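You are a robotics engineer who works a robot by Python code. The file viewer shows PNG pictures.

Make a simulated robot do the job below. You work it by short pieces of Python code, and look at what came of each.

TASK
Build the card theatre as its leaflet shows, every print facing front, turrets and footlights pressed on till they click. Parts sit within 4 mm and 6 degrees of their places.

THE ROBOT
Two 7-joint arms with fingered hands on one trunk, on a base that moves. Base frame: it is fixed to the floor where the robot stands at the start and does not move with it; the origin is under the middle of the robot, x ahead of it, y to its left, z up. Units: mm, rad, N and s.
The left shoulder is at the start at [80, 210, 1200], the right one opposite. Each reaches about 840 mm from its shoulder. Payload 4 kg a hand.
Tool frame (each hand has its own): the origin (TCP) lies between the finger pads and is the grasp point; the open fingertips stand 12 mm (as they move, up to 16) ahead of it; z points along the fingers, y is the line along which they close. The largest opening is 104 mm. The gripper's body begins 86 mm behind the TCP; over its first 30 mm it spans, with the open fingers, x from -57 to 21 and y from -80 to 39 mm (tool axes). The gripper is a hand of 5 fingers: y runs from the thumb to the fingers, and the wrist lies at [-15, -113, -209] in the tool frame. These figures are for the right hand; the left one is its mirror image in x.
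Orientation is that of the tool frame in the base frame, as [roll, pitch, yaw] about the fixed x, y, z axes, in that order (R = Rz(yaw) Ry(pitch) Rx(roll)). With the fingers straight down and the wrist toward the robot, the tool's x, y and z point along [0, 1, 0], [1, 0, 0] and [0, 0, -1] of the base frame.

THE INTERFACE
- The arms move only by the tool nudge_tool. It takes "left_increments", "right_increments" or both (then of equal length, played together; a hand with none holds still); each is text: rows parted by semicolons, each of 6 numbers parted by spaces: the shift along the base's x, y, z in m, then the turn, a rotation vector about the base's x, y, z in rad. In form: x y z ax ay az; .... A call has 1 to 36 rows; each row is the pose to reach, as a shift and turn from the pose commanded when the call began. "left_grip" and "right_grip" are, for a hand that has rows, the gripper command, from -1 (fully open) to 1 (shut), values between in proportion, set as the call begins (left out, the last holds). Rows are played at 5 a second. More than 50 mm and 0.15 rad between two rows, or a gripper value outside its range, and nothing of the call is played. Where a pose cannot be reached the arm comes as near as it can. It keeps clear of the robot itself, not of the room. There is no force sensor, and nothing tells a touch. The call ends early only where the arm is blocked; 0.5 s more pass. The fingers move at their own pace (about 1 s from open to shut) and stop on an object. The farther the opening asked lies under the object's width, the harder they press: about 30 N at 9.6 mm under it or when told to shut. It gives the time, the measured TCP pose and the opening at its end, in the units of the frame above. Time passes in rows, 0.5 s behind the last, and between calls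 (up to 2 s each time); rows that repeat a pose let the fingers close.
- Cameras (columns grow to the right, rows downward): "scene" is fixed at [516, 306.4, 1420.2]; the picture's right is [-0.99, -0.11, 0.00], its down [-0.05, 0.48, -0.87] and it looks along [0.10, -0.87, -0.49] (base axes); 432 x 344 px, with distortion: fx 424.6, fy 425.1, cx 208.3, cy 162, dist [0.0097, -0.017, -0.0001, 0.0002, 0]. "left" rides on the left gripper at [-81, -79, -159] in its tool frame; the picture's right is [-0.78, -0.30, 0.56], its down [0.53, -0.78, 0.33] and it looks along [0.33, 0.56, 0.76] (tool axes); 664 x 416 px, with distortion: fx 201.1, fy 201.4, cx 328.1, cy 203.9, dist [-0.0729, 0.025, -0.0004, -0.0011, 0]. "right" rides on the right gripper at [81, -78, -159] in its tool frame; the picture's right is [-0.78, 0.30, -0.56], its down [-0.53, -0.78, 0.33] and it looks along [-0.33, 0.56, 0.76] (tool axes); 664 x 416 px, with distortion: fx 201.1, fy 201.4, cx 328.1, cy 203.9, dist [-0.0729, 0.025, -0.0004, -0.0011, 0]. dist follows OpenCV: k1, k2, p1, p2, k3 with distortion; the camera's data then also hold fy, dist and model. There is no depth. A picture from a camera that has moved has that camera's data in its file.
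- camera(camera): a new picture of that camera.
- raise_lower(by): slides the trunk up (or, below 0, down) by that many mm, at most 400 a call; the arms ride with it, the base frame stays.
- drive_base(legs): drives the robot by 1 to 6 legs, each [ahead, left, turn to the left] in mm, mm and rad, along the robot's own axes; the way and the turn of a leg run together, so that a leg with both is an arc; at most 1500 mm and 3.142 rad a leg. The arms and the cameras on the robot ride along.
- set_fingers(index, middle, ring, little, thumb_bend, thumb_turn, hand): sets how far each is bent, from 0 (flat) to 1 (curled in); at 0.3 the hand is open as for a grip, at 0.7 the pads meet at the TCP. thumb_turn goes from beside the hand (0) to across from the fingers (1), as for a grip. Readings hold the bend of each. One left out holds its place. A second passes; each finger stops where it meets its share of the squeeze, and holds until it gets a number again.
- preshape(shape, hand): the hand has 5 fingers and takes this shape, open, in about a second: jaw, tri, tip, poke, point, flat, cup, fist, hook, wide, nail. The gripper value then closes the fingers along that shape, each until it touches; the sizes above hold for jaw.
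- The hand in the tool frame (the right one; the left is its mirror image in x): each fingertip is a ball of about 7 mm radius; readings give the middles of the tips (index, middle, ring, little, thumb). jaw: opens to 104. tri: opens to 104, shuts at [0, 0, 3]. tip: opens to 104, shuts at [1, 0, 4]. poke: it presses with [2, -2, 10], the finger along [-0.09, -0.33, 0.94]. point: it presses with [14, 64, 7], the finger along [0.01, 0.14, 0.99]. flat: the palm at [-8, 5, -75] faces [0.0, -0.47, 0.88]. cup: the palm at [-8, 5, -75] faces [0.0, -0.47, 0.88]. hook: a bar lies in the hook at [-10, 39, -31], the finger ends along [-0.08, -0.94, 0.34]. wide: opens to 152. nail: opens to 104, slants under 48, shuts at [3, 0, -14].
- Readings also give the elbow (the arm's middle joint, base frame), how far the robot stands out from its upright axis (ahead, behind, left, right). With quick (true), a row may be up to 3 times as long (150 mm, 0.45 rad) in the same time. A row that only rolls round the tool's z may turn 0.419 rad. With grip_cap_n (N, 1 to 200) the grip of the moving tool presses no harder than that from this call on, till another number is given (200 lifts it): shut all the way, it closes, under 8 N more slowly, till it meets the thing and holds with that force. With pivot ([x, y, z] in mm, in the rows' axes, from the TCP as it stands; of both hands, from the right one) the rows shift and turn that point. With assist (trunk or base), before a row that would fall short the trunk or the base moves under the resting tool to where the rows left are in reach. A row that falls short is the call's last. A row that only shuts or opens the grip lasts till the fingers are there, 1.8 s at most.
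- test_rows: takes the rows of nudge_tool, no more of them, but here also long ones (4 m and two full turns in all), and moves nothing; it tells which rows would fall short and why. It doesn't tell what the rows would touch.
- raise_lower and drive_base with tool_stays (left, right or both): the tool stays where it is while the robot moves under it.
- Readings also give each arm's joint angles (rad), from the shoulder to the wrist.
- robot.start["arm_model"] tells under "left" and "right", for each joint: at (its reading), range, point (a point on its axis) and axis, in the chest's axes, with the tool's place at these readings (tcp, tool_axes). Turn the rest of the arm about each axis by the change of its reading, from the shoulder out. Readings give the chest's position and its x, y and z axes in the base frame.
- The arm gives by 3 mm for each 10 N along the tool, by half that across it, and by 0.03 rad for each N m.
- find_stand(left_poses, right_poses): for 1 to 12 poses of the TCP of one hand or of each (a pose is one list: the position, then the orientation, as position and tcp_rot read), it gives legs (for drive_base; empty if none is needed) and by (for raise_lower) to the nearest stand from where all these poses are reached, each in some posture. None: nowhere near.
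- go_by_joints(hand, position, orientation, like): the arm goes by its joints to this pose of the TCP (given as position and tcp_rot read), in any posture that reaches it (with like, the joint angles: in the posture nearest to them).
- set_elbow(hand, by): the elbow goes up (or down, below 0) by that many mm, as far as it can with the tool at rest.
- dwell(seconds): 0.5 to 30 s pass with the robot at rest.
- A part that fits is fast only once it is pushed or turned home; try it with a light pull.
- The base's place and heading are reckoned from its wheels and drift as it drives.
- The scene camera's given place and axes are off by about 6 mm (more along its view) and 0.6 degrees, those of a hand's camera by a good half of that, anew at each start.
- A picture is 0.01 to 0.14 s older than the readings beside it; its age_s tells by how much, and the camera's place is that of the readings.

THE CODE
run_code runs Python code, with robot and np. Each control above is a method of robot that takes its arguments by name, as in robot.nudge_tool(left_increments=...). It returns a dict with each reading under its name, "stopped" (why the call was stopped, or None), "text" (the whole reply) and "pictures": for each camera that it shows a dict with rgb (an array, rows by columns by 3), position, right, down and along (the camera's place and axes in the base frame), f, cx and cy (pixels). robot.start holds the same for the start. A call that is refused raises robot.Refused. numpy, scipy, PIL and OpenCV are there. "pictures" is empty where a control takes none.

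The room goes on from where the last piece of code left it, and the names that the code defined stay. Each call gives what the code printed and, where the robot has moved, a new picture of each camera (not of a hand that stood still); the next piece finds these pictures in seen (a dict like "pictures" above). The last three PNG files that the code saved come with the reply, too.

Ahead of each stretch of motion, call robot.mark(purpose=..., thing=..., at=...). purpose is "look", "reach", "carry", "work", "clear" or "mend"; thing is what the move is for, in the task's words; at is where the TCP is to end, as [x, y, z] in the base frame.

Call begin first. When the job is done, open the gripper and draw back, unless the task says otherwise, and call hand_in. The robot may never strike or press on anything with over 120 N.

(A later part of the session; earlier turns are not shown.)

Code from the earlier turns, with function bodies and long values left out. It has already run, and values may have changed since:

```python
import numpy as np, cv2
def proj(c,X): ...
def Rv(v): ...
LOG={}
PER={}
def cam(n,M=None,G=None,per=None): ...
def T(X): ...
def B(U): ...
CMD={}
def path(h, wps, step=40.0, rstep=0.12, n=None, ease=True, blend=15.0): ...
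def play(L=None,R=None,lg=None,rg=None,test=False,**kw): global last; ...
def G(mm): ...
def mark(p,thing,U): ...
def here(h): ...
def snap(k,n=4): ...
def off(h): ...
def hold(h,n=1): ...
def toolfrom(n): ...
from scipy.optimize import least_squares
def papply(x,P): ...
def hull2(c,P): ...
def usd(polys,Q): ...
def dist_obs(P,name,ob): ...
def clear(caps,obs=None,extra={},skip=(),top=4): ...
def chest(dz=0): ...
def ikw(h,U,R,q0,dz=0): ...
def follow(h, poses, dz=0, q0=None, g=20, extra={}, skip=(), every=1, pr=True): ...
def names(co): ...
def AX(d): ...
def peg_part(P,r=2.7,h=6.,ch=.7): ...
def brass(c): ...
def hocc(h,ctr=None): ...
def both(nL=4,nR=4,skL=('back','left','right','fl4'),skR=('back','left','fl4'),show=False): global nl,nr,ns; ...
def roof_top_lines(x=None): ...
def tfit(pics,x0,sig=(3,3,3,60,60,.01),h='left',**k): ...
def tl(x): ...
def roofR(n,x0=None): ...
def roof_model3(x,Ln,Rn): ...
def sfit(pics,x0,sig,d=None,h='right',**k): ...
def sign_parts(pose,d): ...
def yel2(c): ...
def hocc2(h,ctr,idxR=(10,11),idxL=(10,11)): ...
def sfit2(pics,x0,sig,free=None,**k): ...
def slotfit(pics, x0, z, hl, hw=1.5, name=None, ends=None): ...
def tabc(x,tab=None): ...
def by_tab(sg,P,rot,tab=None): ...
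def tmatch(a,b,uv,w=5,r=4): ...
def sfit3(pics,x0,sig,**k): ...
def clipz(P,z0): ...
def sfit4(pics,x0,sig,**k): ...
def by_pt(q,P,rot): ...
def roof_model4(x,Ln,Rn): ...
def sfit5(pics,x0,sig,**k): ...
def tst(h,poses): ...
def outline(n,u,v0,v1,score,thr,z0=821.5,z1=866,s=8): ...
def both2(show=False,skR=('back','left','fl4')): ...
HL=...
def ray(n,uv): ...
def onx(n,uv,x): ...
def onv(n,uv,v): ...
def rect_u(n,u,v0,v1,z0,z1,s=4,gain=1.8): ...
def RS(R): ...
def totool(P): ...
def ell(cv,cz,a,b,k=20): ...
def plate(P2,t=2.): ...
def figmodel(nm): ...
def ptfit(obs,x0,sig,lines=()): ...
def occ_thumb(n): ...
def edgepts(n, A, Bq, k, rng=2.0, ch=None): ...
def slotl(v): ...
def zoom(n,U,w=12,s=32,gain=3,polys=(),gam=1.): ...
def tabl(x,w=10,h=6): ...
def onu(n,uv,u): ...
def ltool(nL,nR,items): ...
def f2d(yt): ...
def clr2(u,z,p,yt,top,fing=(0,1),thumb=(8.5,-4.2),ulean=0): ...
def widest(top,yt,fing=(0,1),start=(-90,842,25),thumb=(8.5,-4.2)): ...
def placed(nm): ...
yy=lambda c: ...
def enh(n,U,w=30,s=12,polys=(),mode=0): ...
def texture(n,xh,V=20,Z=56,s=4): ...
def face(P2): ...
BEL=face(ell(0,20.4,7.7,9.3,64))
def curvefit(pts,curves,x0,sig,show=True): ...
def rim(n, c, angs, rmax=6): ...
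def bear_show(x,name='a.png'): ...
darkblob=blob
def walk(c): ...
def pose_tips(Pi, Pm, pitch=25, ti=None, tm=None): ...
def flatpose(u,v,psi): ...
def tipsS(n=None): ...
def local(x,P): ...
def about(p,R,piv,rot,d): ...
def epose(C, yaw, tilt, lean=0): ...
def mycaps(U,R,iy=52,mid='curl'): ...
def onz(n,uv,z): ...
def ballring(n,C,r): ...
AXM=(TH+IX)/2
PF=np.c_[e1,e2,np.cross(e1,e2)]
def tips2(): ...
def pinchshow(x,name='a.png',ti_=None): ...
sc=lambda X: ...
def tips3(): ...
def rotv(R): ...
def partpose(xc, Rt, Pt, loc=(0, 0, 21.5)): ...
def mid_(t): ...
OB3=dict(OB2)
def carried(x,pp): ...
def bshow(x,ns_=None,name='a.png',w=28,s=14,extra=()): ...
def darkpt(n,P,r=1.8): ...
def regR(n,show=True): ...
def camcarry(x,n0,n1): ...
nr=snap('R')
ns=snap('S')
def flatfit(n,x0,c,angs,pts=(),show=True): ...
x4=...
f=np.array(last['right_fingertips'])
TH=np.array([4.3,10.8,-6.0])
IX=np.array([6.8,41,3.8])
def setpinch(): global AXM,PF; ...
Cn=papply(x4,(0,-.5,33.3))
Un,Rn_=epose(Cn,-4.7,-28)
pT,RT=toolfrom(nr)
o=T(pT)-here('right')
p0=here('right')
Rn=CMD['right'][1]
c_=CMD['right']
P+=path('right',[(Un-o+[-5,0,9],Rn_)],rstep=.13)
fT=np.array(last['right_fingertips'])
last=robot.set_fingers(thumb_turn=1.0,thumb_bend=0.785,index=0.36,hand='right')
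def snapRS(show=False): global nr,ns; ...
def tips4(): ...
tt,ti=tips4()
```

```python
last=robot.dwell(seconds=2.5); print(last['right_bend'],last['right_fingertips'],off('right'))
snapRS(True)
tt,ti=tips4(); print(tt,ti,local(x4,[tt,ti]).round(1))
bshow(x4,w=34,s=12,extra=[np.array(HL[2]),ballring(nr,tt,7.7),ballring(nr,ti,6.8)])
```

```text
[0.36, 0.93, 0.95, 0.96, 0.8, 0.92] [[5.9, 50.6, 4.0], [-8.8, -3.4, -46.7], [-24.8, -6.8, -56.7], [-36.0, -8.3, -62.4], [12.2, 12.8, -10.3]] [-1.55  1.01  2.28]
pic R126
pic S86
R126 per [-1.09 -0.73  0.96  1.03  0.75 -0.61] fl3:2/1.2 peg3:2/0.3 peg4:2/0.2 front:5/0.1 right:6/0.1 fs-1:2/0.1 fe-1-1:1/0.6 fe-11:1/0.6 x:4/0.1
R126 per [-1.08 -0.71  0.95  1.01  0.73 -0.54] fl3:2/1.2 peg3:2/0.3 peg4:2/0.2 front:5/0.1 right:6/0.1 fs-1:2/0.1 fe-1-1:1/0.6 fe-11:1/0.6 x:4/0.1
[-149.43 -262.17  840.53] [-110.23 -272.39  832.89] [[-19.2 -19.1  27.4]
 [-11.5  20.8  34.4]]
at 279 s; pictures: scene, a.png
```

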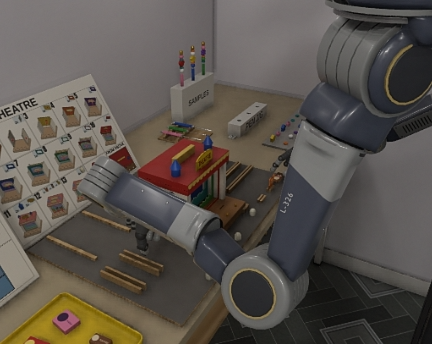

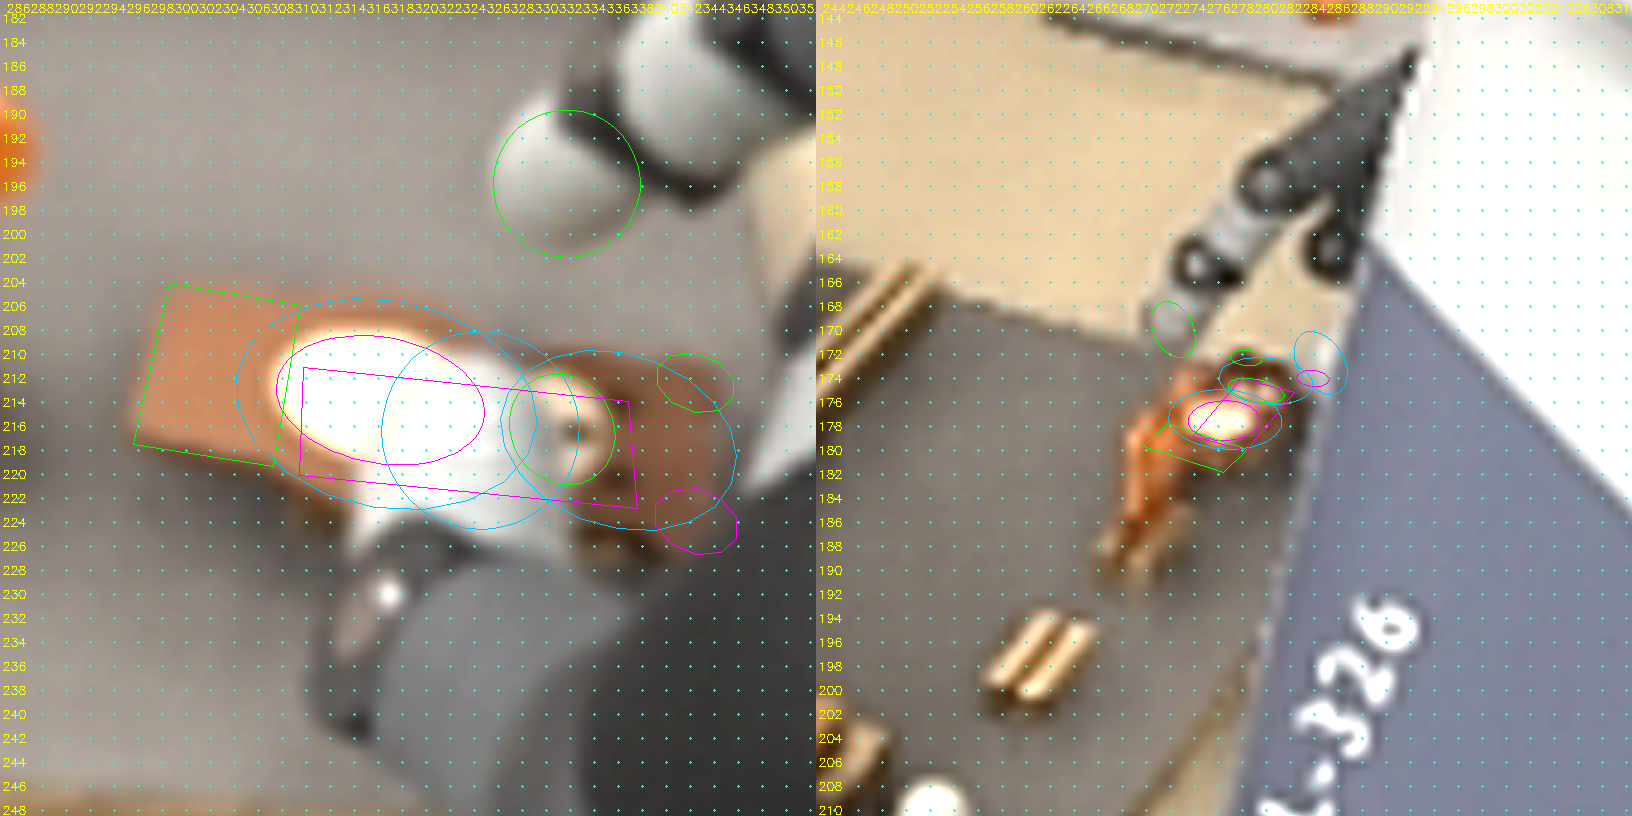

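```python
TH=np.array([.8,-16.2,3.]); IX=np.array([.8,15.6,3.4]); setpinch()
Un,Rn_=epose(Cn,-4.7,-28); print(Un)
def tipcaps(U,R,gap):
    f=lambda q:np.array(U)+RS(R)@np.array(q,float); h=gap/2+7.5; k=(h-19)/12.5
    L=[((1,h,3.4),(3,29.4+9.5*k,-10),7,7.8),((3,29.4+9.5*k,-10),(5,35+6.3*k,-35),7.8,9),((5,35+6.3*k,-35),(9,31,-78),9,10.5),
       ((-10,-7,-57),(-10,0,-36),7,8),((-10,0,-36),(-10,29,-32),8,9.5),((-10,29,-32),(-10,35,-80),9.5,10.5),
       ((-25,2,-40),(-26,27,-35),8,9),((-26,27,-35),(-28,33,-79),9,10.5),((-38,0,-46),(-41,22,-44),7.5,8.5),((-41,22,-44),(-46,28,-82),8.5,10.5),
       ((1,-h,3),(1,-h-10,-18),7.7,10),((1,-h-10,-18),(0,-38-h*.2,-62),10,17),((7,25,-92),(0,-45,-118),14,24),((-15,25,-92),(-15,-45,-118),14,24),((-44,22,-92),(-32,-45,-118),14,24),
       ((0,-38,-62),(-8,-45,-110),17,24),((-15,-50,-125),(-15,-83,-169),32,36),((-15,-83,-169),(-15,-113,-209),40,50),((86,-86,-170),(88,-89,-174),27,27),((20,-85,-170),(86,-86,-170),15,15)]
    return [(f(a),f(b),r1,r2) for a,b,r1,r2 in L]
print(clear(tipcaps(Un,Rn_,28),OB3,top=4))
for g in (55,62,70):
    U_,R_=epose((-71.8,0,857.3),90,g); print(g,U_.round(1),clear(tipcaps(U_,R_,22),OB3,top=5))
print(tst('right',[(Un,Rn_),epose((-110,-100,890),45,20),epose((-100,0,875),90,62),epose((-71.8,0,857.3),90,62)])[:100])
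pT,RT=toolfrom(nr); o=T(pT)-here('right'); print(o)
p0=here('right'); Rn=CMD['right'][1]
mark('mend','bear figure',Un)
last=play(R=[(B(p0+[2,0,14]),Rn)])
last=play(R=path('right',[(Un-o+[0,0,15],Rn_)],n=4),rg=G(28),grip_cap_n=30)
print(last['right_shape'],last['right_bend'],last['right_fingertips'],off('right'))
snapRS(True)
def tips4(dt=(0,0,0),di=(0,0,0)):
    pT,RT=toolfrom(nr); f=np.array(LOG[nr]['state']['right_fingertips']); return T(pT+RT@(f[4]+dt)),T(pT+RT@(f[0]+di))
tt,ti=tips4(); print(tt,ti,local(x4,[tt,ti]).round(1))
bshow(x4,w=34,s=12,extra=[np.array(HL[2]),ballring(nr,tt,7.7),ballring(nr,ti,6.8)])
```

```text
[-131.29 -271.81  823.81]
[(2.3, 'mat', 't1'), (10.7, 'table', 't1'), (23.3, 'rack', 'i1'), (37.1, 'crab', 't1')]
55 [-74.    0.3 859.8] [(-1.7, 'duck', 'i1'), (16.6, 'stage', 't1'), (19.9, 'peg2', 'i1'), (20.2, 'peg3', 't1'), (20.9, 'body', 't1')]
62 [-74.3   0.3 859.5] [(-1.6, 'duck', 'i1'), (16.6, 'stage', 't1'), (18.3, 'peg2', 'i2'), (18.5, 'peg3', 't1'), (20.9, 'body', 't1')]
70 [-74.5   0.3 859.1] [(-1.5, 'duck', 'i1'), (16.1, 'peg2', 'i2'), (16.2, 'peg3', 't1'), (16.6, 'stage', 't1'), (20.8, 'body', 't1')]
every row is in reach
right fingertips at the last pose, as now bent (base frame): [[601.0, -455.0, 
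[-0.18  1.87  2.09]
t 279.9 chest z 1291.1
right at [-158.96 -265.16  833.6 ] off [-0.41  1.11  1.18] rot off [1.76 4.61 0.53] gap 27.9 q [-0.74 -0.97  0.49  1.81  0.2   0.04  0.87] elb [-590. -377. 1137.]
t 282.5 chest z 1289.2
right at [-132.58 -271.38  839.3 ] off [-1.47  2.3   2.59] rot off [-4.82 -1.39  0.08] gap 29.5 q [-1.03 -0.94  0.84  1.78  1.29 -0.46 -0.07] elb [-536. -417. 1122.]
tip [0.6, 0.93, 0.95, 0.96, 0.59, 1.0] [[-0.3, 19.5, 4.3], [-8.7, -3.8, -48.0], [-25.0, -6.8, -54.8], [-36.0, -8.3, -62.4], [-0.8, -21.0, 2.9]] [-1.47  2.3   2.59]
pic R127
pic S87
R127 per [-0.03 -0.51  0.41  1.15  0.92 -0.84] fl2:2/0.7 fl3:2/1.2 peg1:2/0.1 peg2:2/0.2 peg3:2/0.2 peg4:2/0.1 front:8/0.1 right:6/0.2 fs-1:2/0.1 fe-1-1:1/0.3 fe-11:1/0.3 x:4/2.4
R127 per [ 0.19 -0.56  0.33  1.35  0.79 -1.3 ] fl2:2/0.7 fl3:2/1.2 peg1:2/0.0 peg2:2/0.2 peg3:2/0.2 peg4:2/0.1 front:8/0.1 right:6/0.2 fs-1:2/0.1 fe-1-1:1/0.3 fe-11:1/0.3 x:4/1.3
[-152.46 -269.09  836.24] [-112.   -271.52  835.83] [[-14.9 -21.6  34.5]
 [-14.5  19.   33.7]]
at 282 s; pictures: scene, right, a.png
```

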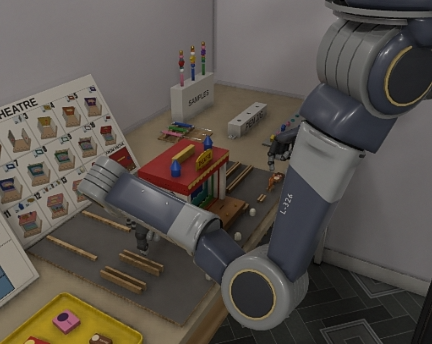

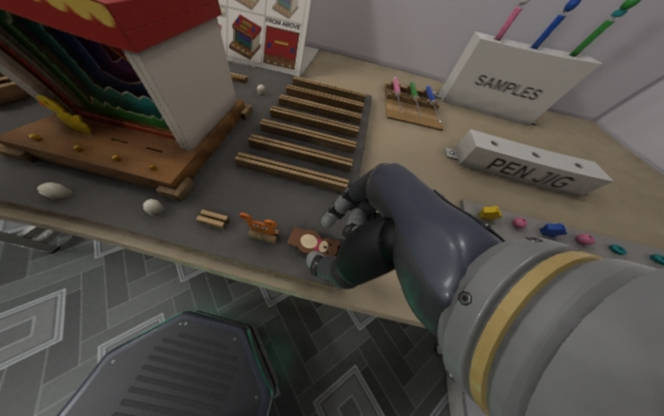

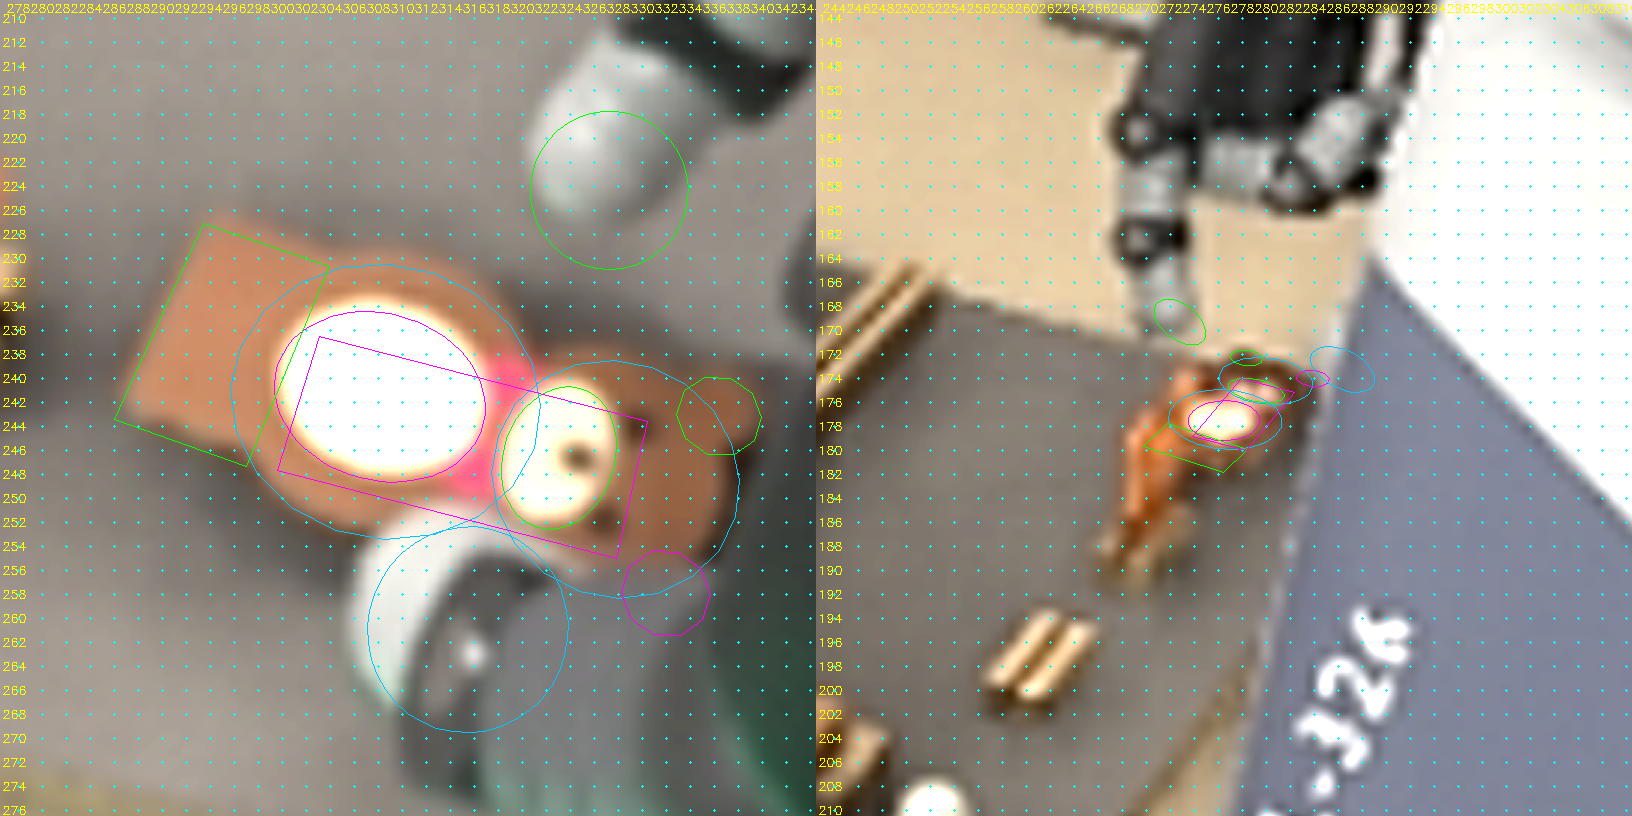

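```python
p0=here('right'); Rn=CMD['right'][1]
mark('mend','bear figure',p0+[-.4,-.5,-14.8])
last=play(R=[(B(p0+d),Rn) for d in np.array([[-.2,-.3,-6],[-.4,-.5,-12],[-.4,-.5,-14.8]])],grip_cap_n=6)
snapRS(); tt,ti=tips4((1,2,-.7),(1,2,-.7)); print(tt,ti,local(x4,[tt,ti]).round(1),last['right_fingertips'])
bshow(x4,w=34,s=12,extra=[np.array(HL[2]),ballring(nr,tt,7.7),ballring(nr,ti,6.8)])
```

```text
t 283.4 chest z 1289.2
right at [-132.98 -272.44  823.4 ] off [-1.48  1.74  1.49] rot off [-3.61  1.18 -2.52] gap 30.9 q [-1.03 -0.91  0.83  1.73  1.33 -0.44 -0.13] elb [-535. -413. 1119.]
pic R128
pic S88
[-153.02 -268.41  821.7 ] [-110.23 -271.61  821.58] [[ -0.3 -22.2  33.9]
 [ -0.2  20.7  33.6]] [[0.6, 20.8, 3.7], [-9.1, -3.9, -47.4], [-25.0, -6.8, -54.8], [-35.7, -8.8, -62.4], [0.3, -22.1, 2.9]]
at 283 s; pictures: scene, right, a.png
```

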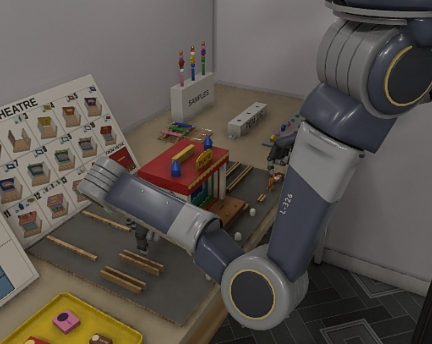

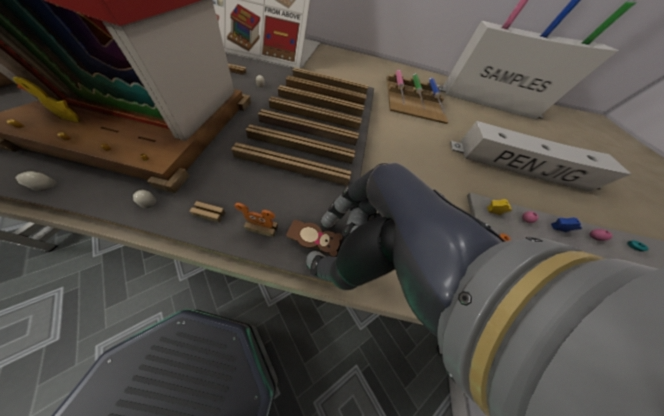

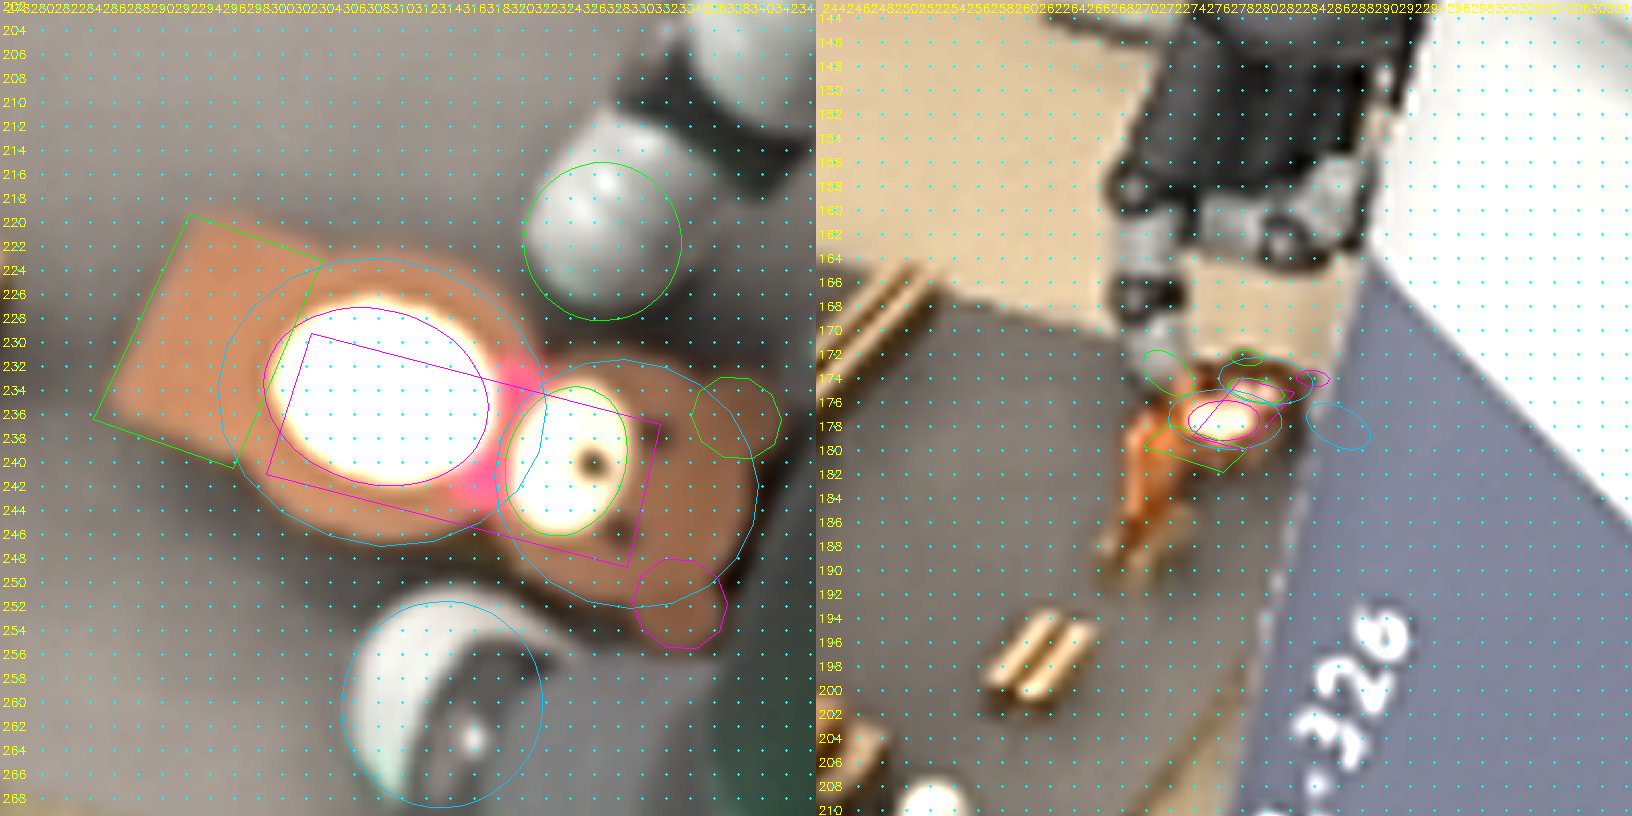

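```python
p0=here('right'); Rn=CMD['right'][1]
last=play(R=hold('right'),rg=1); print(last['right_fingertips'],last['right_finger_gap'])
snapRS(); tt,ti=tips4((1,2,-.7),(1,2,-.7)); print(local(x4,[tt,ti]).round(1))
bshow(x4,w=34,s=12,extra=[ballring(nr,tt,7.7),ballring(nr,ti,6.8)])
```

```text
t 284.3 chest z 1289.2
right at [-131.2  -272.51  823.8 ] off [0.31 1.67 1.89] rot off [-3.61  1.18 -2.52] gap 25.0 q [-1.03 -0.92  0.83  1.74  1.33 -0.44 -0.13] elb [-535. -413. 1119.]
[[0.7, 16.9, 4.1], [-9.1, -4.2, -50.0], [-25.8, -7.2, -56.5], [-35.8, -8.3, -63.1], [1.4, -19.3, 2.0]] 25.0
pic R129
pic S89
[[ -2.  -17.3  33.1]
 [ -0.2  18.9  33. ]]
at 284 s; pictures: scene, right, a.png
```

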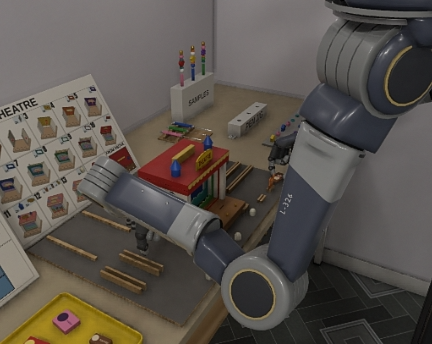

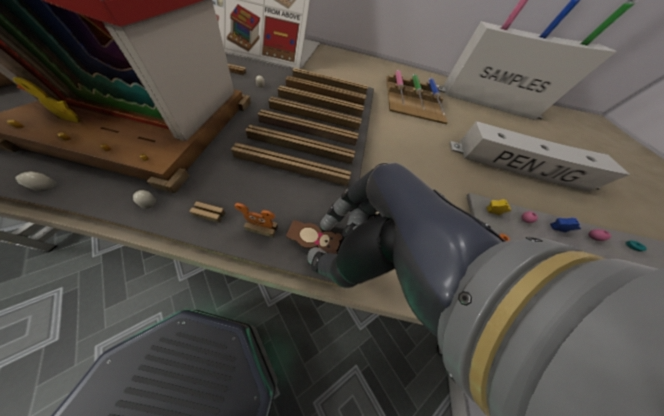

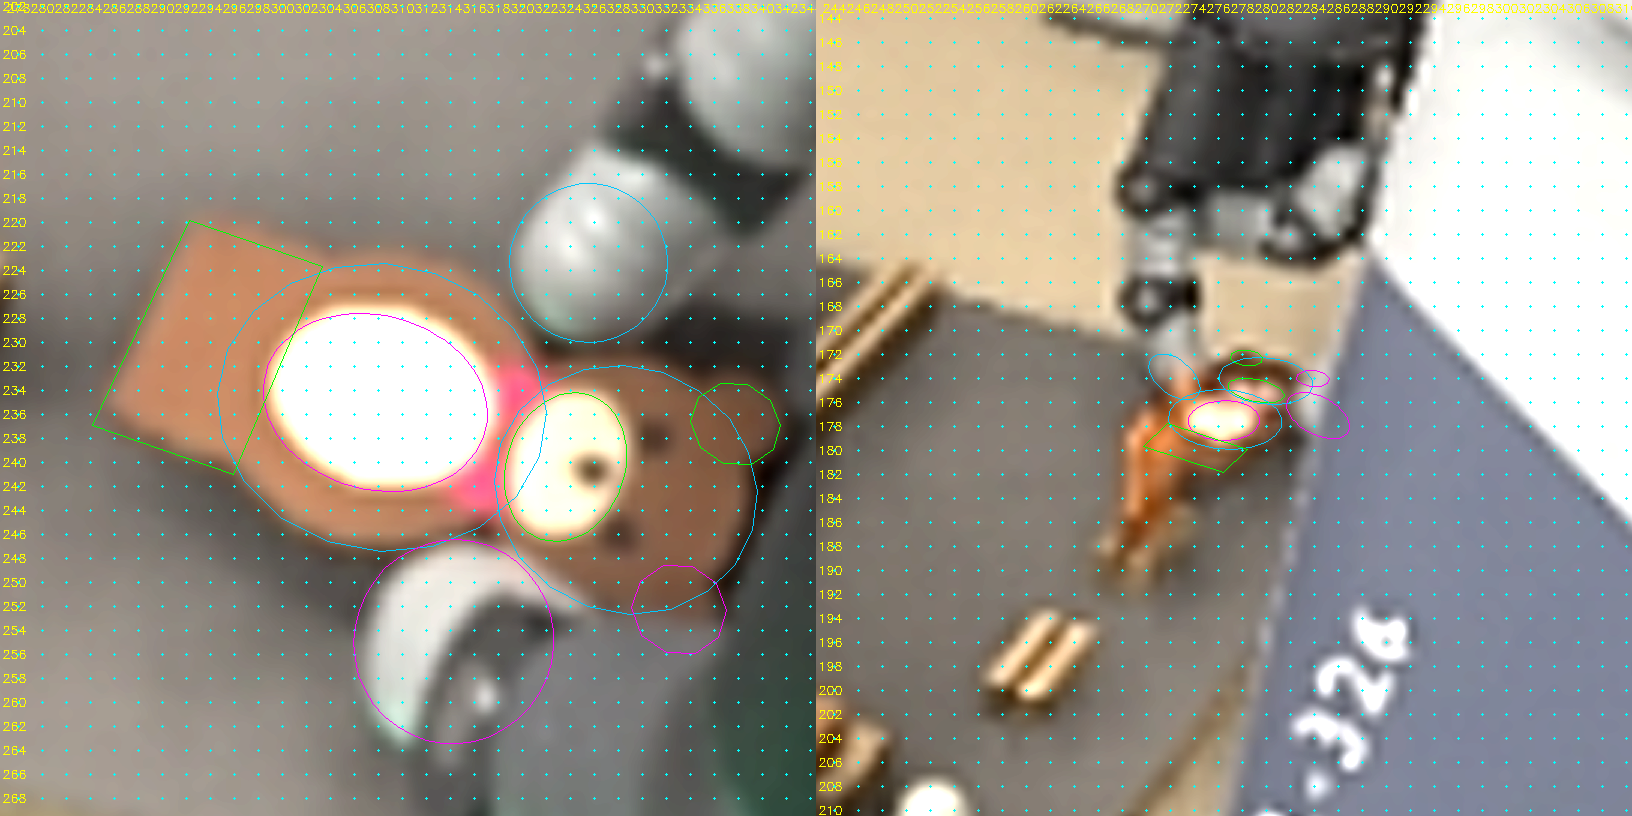

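```python
mark('mend','bear figure',p0+[0,0,22])
last=play(R=[(B(p0+[0,0,dz]),Rn) for dz in (0,0,2,7,14,22)]); print(last['right_fingertips'],last['right_finger_gap'])
n0=nr; snapRS(); x5=camcarry(x4,n0,nr); print(x5)
bshow(x5,w=34,s=12)
```

```text
t 286.0 chest z 1289.2
right at [-133.21 -273.64  845.6 ] off [-1.7   0.54  1.69] rot off [-4.53  2.14 -0.06] gap 13.5 q [-1.02 -0.94  0.85  1.8   1.29 -0.48 -0.06] elb [-536. -416. 1125.]
[[-0.4, 14.1, 3.5], [-7.9, -3.8, -52.0], [-25.2, -6.7, -60.1], [-36.2, -8.3, -65.2], [-0.1, -15.7, 3.4]] 13.5
pic R130
pic S90
[ -128.78  -236.99   843.17  1268.37  1167.58 -1269.54]
at 286 s; pictures: scene, right, a.png
```

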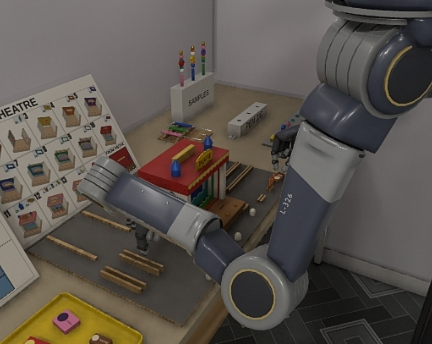

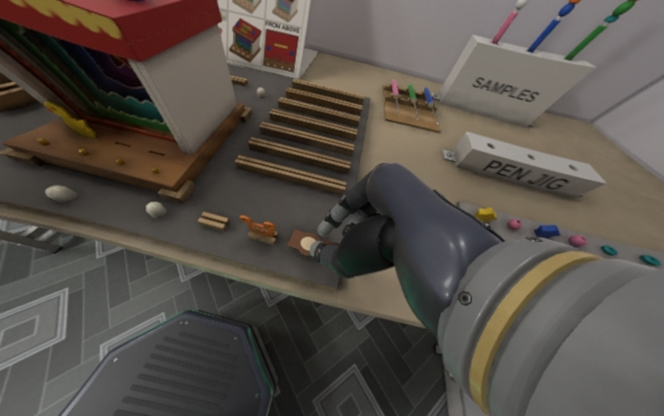

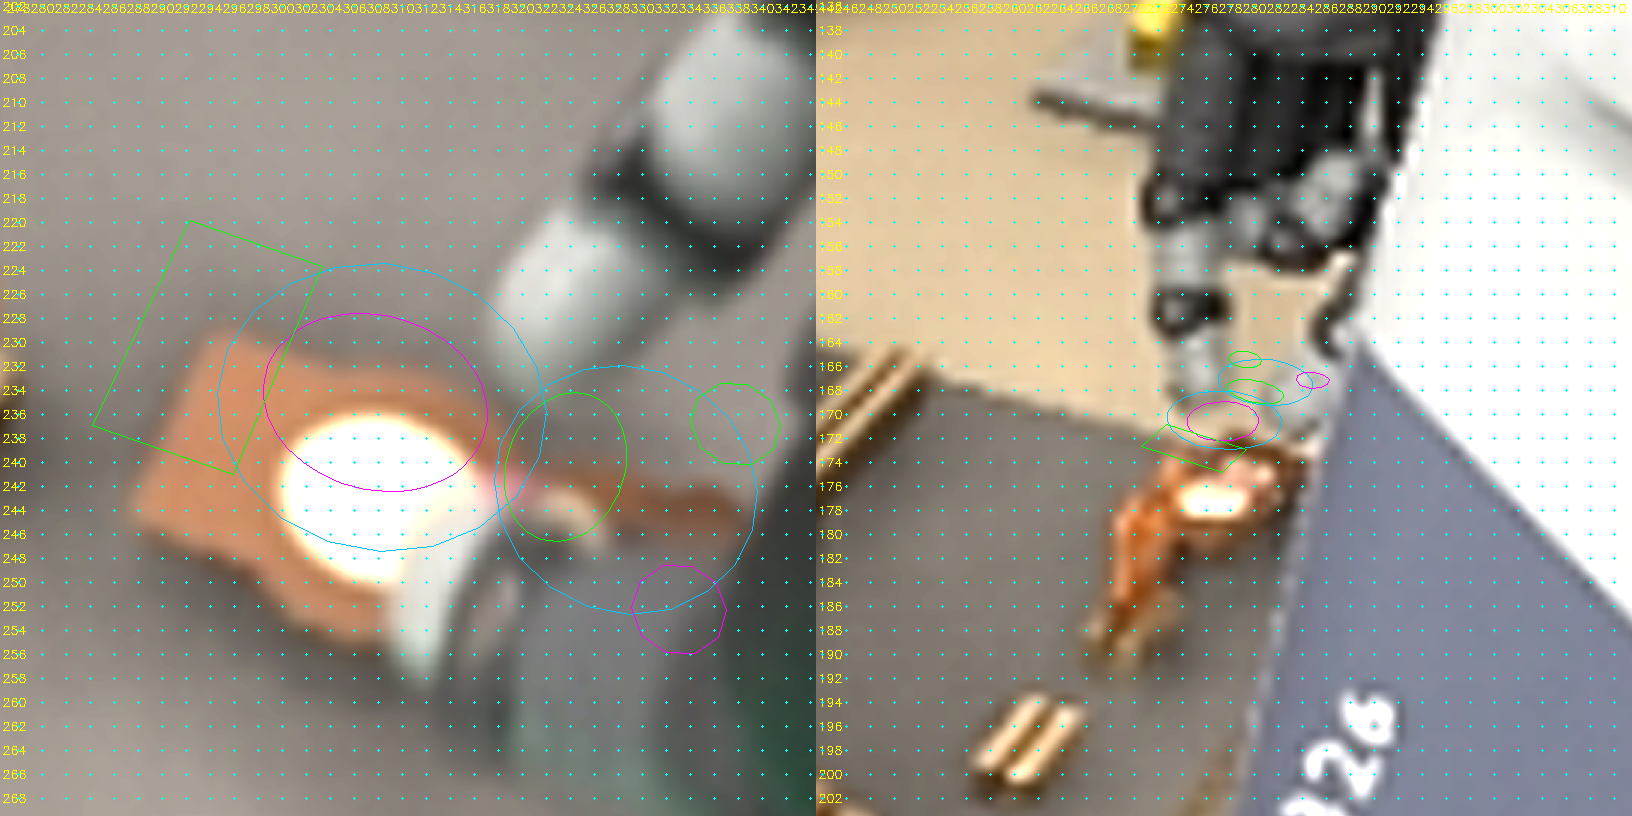

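```python
x4=flatfit(nr,[-128.2,-236.4,-94.7,821.4],(306,242),list(range(100,330,20)),[(face((-10,0))[0],np.array((287.3,244.5)),.8),(face((10,0))[0],np.array((293.5,229)),.8)])
Cn2=papply(x4,(0,0,33.3)); print(Cn2,Cn)
pcur=here('right'); d=np.r_[(Cn2-Cn)[:2]+[-.3,0],0]; print(d)
mark('mend','bear figure',p0+d)
last=play(R=hold('right'),rg=G(27),grip_cap_n=8); print(last['right_finger_gap'])
if last['right_finger_gap']<24: last=play(R=hold('right',2)); print(last['right_finger_gap'])
last=play(R=[(B(p0+d+[0,0,dz]),Rn) for dz in (14,6,2,0)])
snapRS(); tt,ti=tips4((1,2,-.7),(1,2,-.7)); print(local(x4,[tt,ti]).round(1),last['right_finger_gap'])
bshow(x4,w=34,s=12,extra=[ballring(nr,tt,7.7),ballring(nr,ti,6.8)])
```

```text
[-127.7 -239.   -95.5  821.4] [-0.1 -0.3 -0.1 -0.2 -0.1  0.2  0.2 -0.4  0.1  0.1 -0.1 -0.9 -0.1  0.5  1.4  0.  -0. ] COM [-130.2 -265.2  821.4]
[-130.9  -272.18  821.39] [-131.37 -269.59  821.35]
[ 0.17 -2.58  0.  ]
t 291.4 chest z 1289.2
right at [-133.17 -273.73  845.3 ] off [-1.66  0.45  1.39] rot off [-2.61  1.09 -1.52] gap 22.6 q [-1.02 -0.94  0.85  1.8   1.29 -0.48 -0.06] elb [-536. -416. 1125.]
22.6
t 291.9 chest z 1289.2
right at [-133.17 -273.73  845.3 ] off [-1.66  0.45  1.39] rot off [-2.61  1.09 -1.52] gap 22.6 q [-1.02 -0.94  0.85  1.8   1.29 -0.48 -0.06] elb [-536. -416. 1125.]
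22.6
t 293.1 chest z 1289.2
right at [-132.69 -278.45  823.9 ] off [-1.35 -1.68  1.99] rot off [-2.61  1.09 -1.52] gap 22.6 q [-1.03 -0.91  0.84  1.73  1.36 -0.45 -0.16] elb [-536. -410. 1117.]
pic R131
pic S91
[[ -0.  -21.3  38.1]
 [  1.   21.6  36.7]] 22.6
at 293 s; pictures: scene, right, a.png
```

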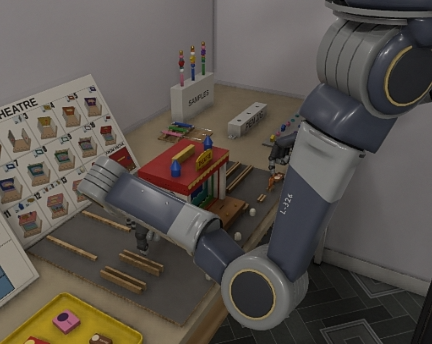

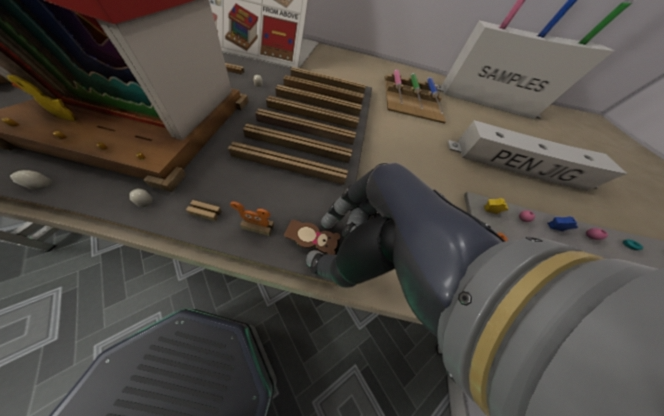

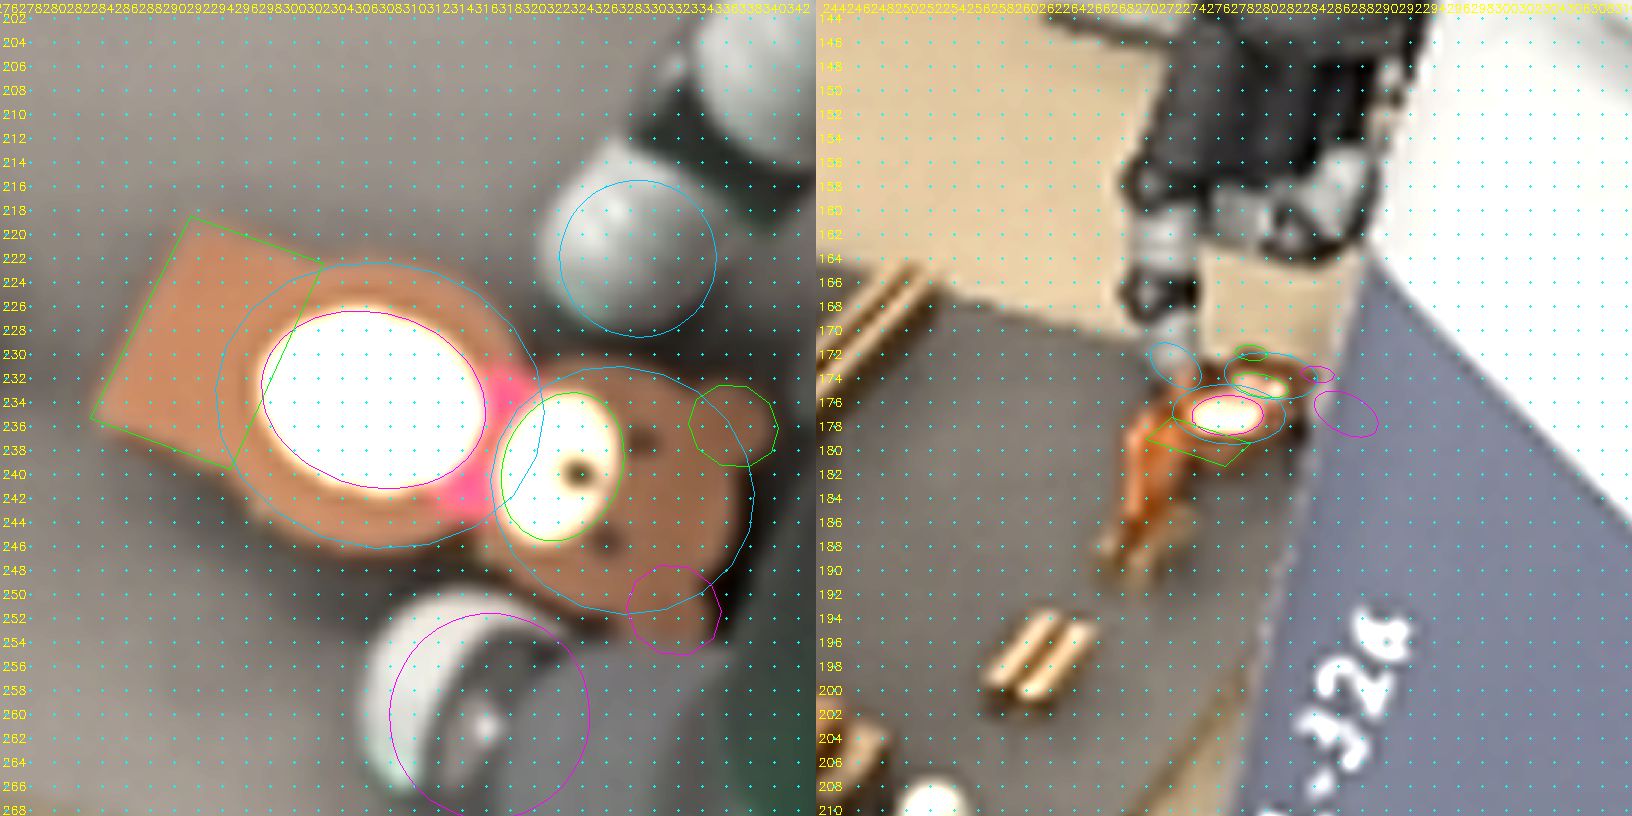

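```python
p1=here('right')+[0,1.8,.3]
last=play(R=[(B(p1),Rn)])
snapRS(); tt,ti=tips4((2.5,2.5,-1.2),(2.5,2.5,-1.2)); L_=local(x4,[tt,ti]); print(L_.round(1))
if abs(L_[:,2].mean()-33.3)<1.8 and abs(L_[:,0]).max()<2:
    last=play(R=hold('right'),rg=1); print(last['right_fingertips'],last['right_finger_gap'])
    snapRS(); tt,ti=tips4((2.5,2.5,-1.2),(2.5,2.5,-1.2)); print(local(x4,[tt,ti]).round(1))
bshow(x4,w=34,s=12,extra=[ballring(nr,tt,7.7),ballring(nr,ti,6.8)])
```

```text
t 293.8 chest z 1289.2
right at [-132.45 -273.63  824.4 ] off [-1.11  1.34  2.19] rot off [-2.61  1.09 -1.52] gap 22.6 q [-1.03 -0.91  0.83  1.73  1.34 -0.45 -0.14] elb [-535. -409. 1114.]
pic R132
pic S92
[[ -2.2 -21.2  32.5]
 [ -1.2  21.7  31. ]]
at 294 s; pictures: scene, a.png
```

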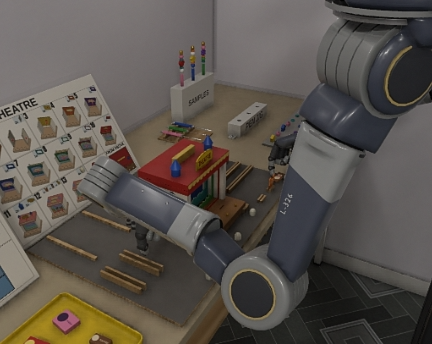

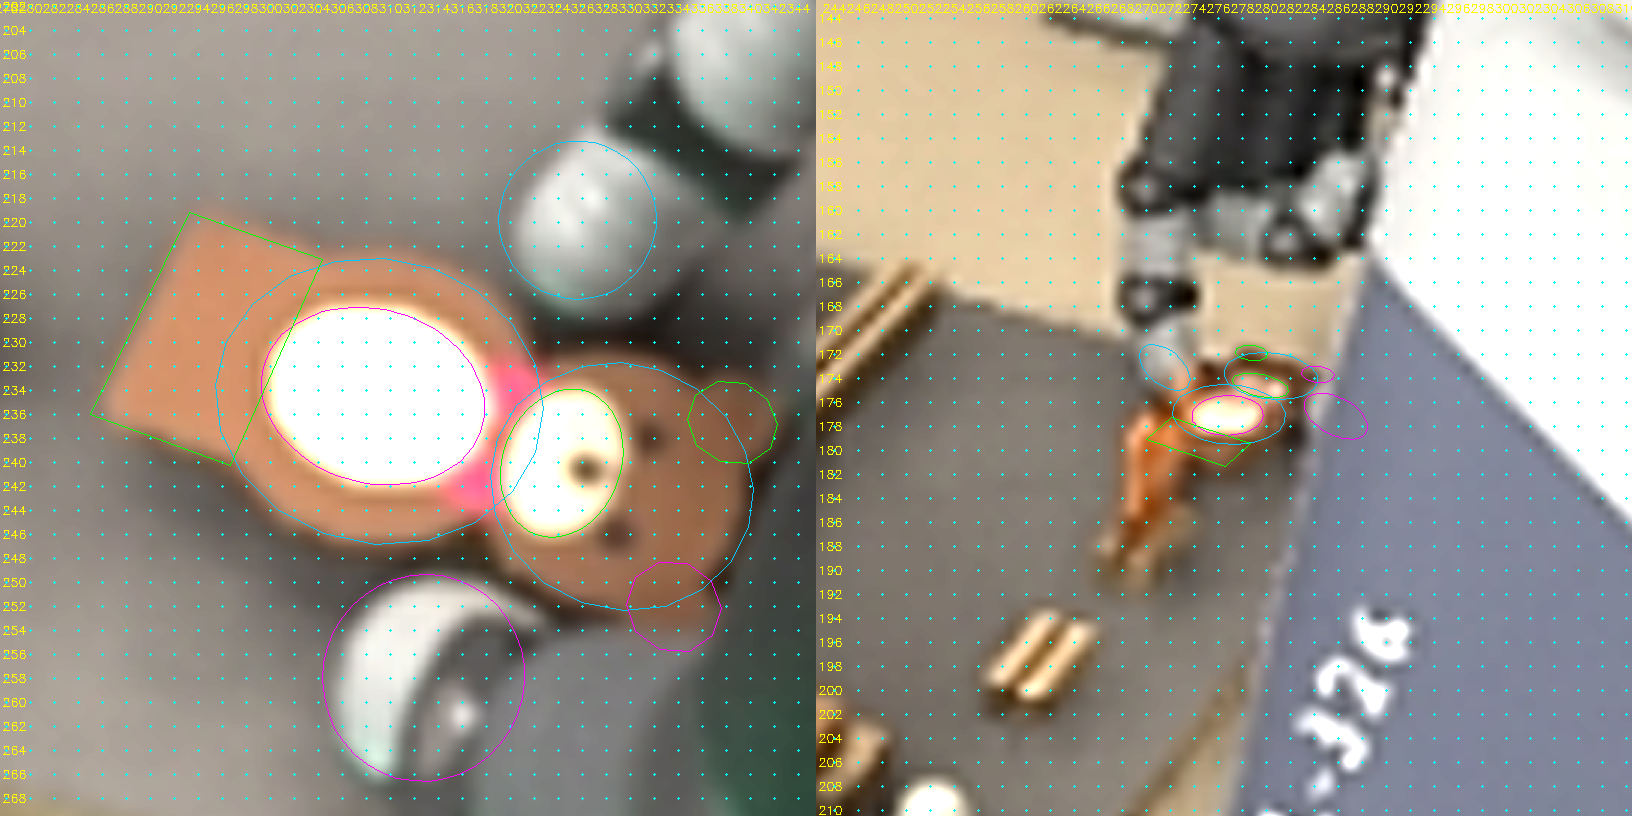

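```python
last=play(R=hold('right'),rg=1); print(last['clock'],last['right_fingertips'],last['right_finger_gap'])
last=robot.dwell(seconds=0.8); print(last['clock'],last['right_fingertips'],last['right_finger_gap'])
snapRS(); tt,ti=tips4((1.5,2,-.8),(1.5,2,-.8)); print(local(x4,[tt,ti]).round(1))
bshow(x4,w=34,s=12,extra=[ballring(nr,tt,7.7),ballring(nr,ti,6.8)])
```

```text
t 294.9 chest z 1289.3
right at [-132.21 -274.4   824.7 ] off [-0.88  0.57  2.49] rot off [-2.61  1.09 -1.52] gap 18.2 q [-1.03 -0.91  0.83  1.73  1.34 -0.45 -0.14] elb [-533. -412. 1116.]
294.9 [[2.8, 7.2, 2.9], [-8.2, -3.8, -51.6], [-25.3, -6.2, -60.4], [-35.7, -7.8, -66.1], [1.3, -11.0, 0.8]] 18.2
295.7 [[2.8, 7.2, 2.9], [-7.5, -3.2, -55.6], [-24.7, -5.8, -62.3], [-36.0, -7.3, -68.7], [0.3, -11.2, 1.4]] 13.1
pic R133
pic S93
[[-4.3 -9.1 33.5]
 [-4.4  9.3 30.6]]
at 296 s; pictures: scene, right, a.png
```

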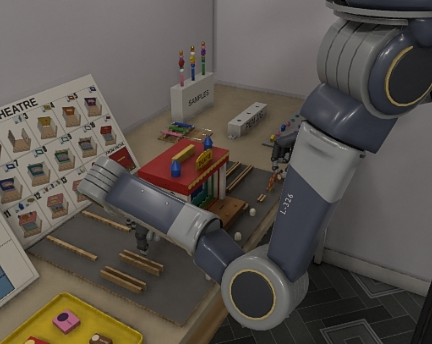

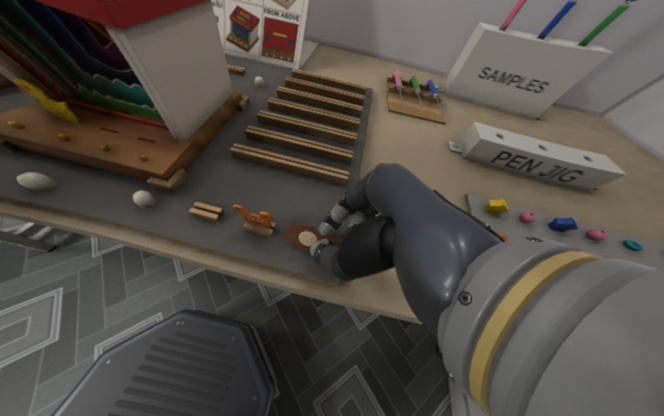

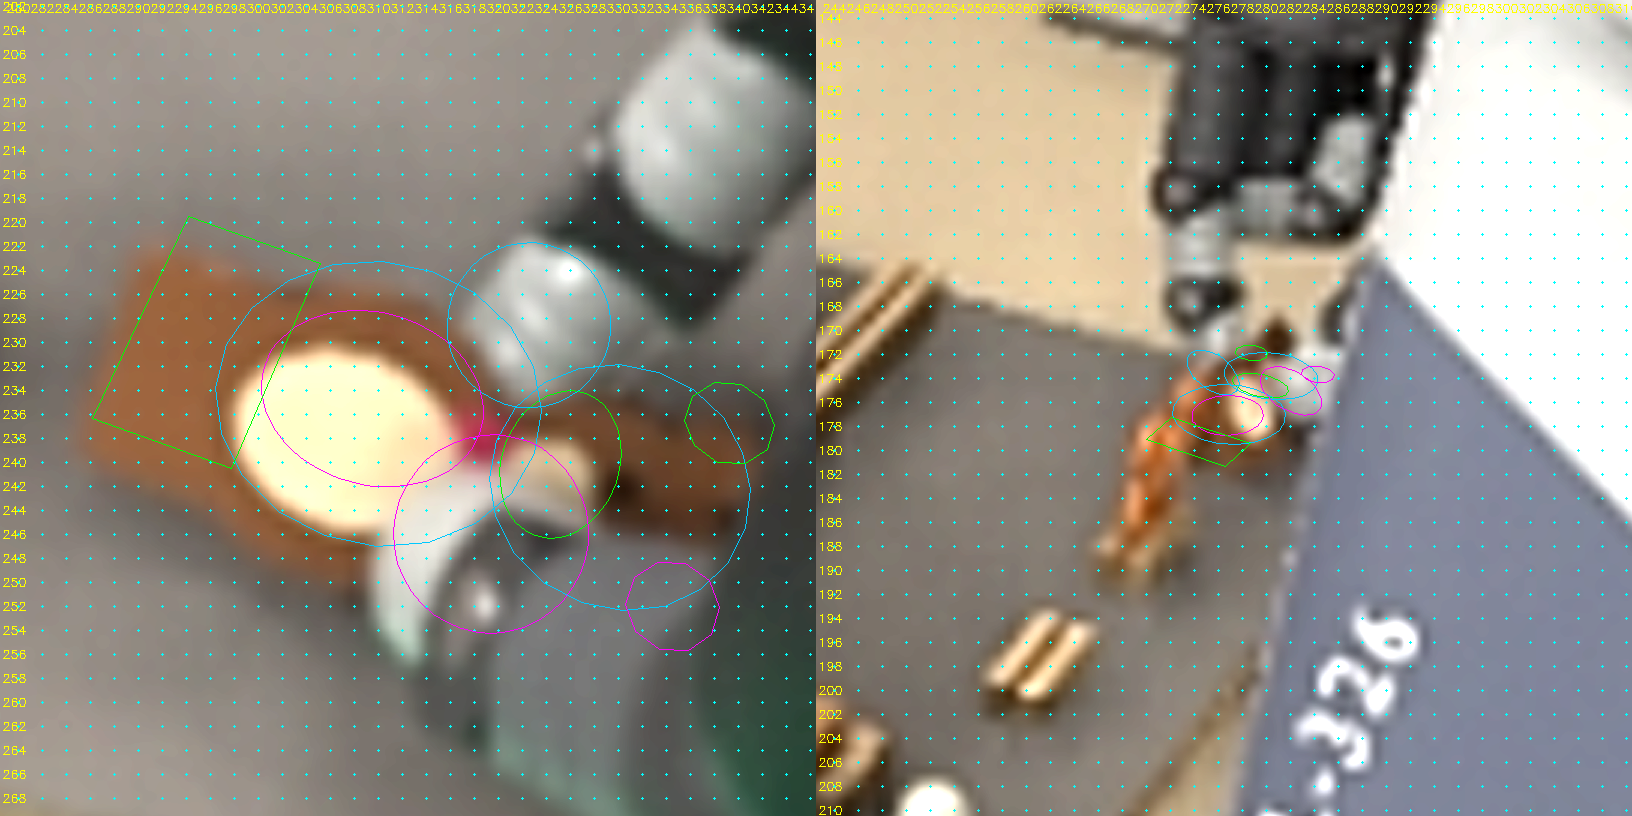

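```python
bR=rim(nr,(304,238),list(range(90,370,20)),rmax=12)
x0=x4.copy(); Rr=Rv(np.array([0,-.8,0]))@Rv(x4[3:]/1000); x0[3:]=rotv(Rr); x0[2]+=2
print(Rr.round(2))
bS=rim(ns,(278.3,176.5),list(range(0,360,40)),rmax=5)
x5=curvefit([(nr,face((-10,0))[0],(282,240),.8),(nr,face((10,0))[0],(288.5,222.3),.8),(nr,face((4.5,42.8))[0],darkblob(nr,(327.5,242.3),1.6),.6)],[(nr,BEL,bR,.3),(ns,BEL,bS,.5)],x0,[9,9,9,600,600,600])
R5=Rv(x5[3:]/1000); print(R5.round(2),local(x5,[tt,ti]).round(1))
for nm,q in dict(tabL=(0,10,0),tabR=(0,-10,0),bL=(0,12.7,21),bR=(0,-12.7,21),nL=(0,8.5,33),nR=(0,-8.5,33),hR=(0,-10.8,42),earL=(0,10,50),earR=(0,-10,50)).items(): print(nm,papply(x5,q).round(1))
bshow(x5,w=34,s=12,extra=[np.array(HL[2]),ballring(nr,tt,7.7),ballring(nr,ti,6.8)]); print(tt,ti)
```

```text
[[ 0.72  0.69 -0.07]
 [-0.   -0.1  -1.  ]
 [-0.7   0.71 -0.07]]
x [-133.8 -238.3  827.3 1649.2  491.8 -497.9] 
sd [ 0.7  0.2  1.7 63.5 50.2 50.7] 
res [  3.   -0.4   2.2   0.1   0.8  -0.    0.3   0.2  -0.1  -0.6  -0.5  -1.1  -0.5  -0.2   0.5   0.1   0.7   0.8  -0.8 -11.6  -0.4  -0.3  -0.9  -0.5  -0.2  -0.5
  -0.4  -0.1  -1.   -0.7   0.1   0.4   0.1  -0.1   0.2]
[[ 0.81  0.58 -0.04]
 [ 0.04 -0.13 -0.99]
 [-0.58  0.81 -0.12]] [[-5.3 -0.7 33.4]
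 [ 9.8 10.  31.3]]
tabL [-128.  -239.6  835.4]
tabR [-139.6 -237.1  819.3]
bL [-127.4 -260.8  834.9]
bR [-142.1 -257.6  814.5]
nL [-130.4 -272.1  830.1]
nR [-140.2 -270.   816.4]
hR [-141.9 -278.6  813.4]
earL [-130.2 -289.2  829.1]
earR [-141.8 -286.6  813. ]
[-140.01 -271.52  825.66] [-121.42 -270.32  825.75]
at 296 s; pictures: a.png
```

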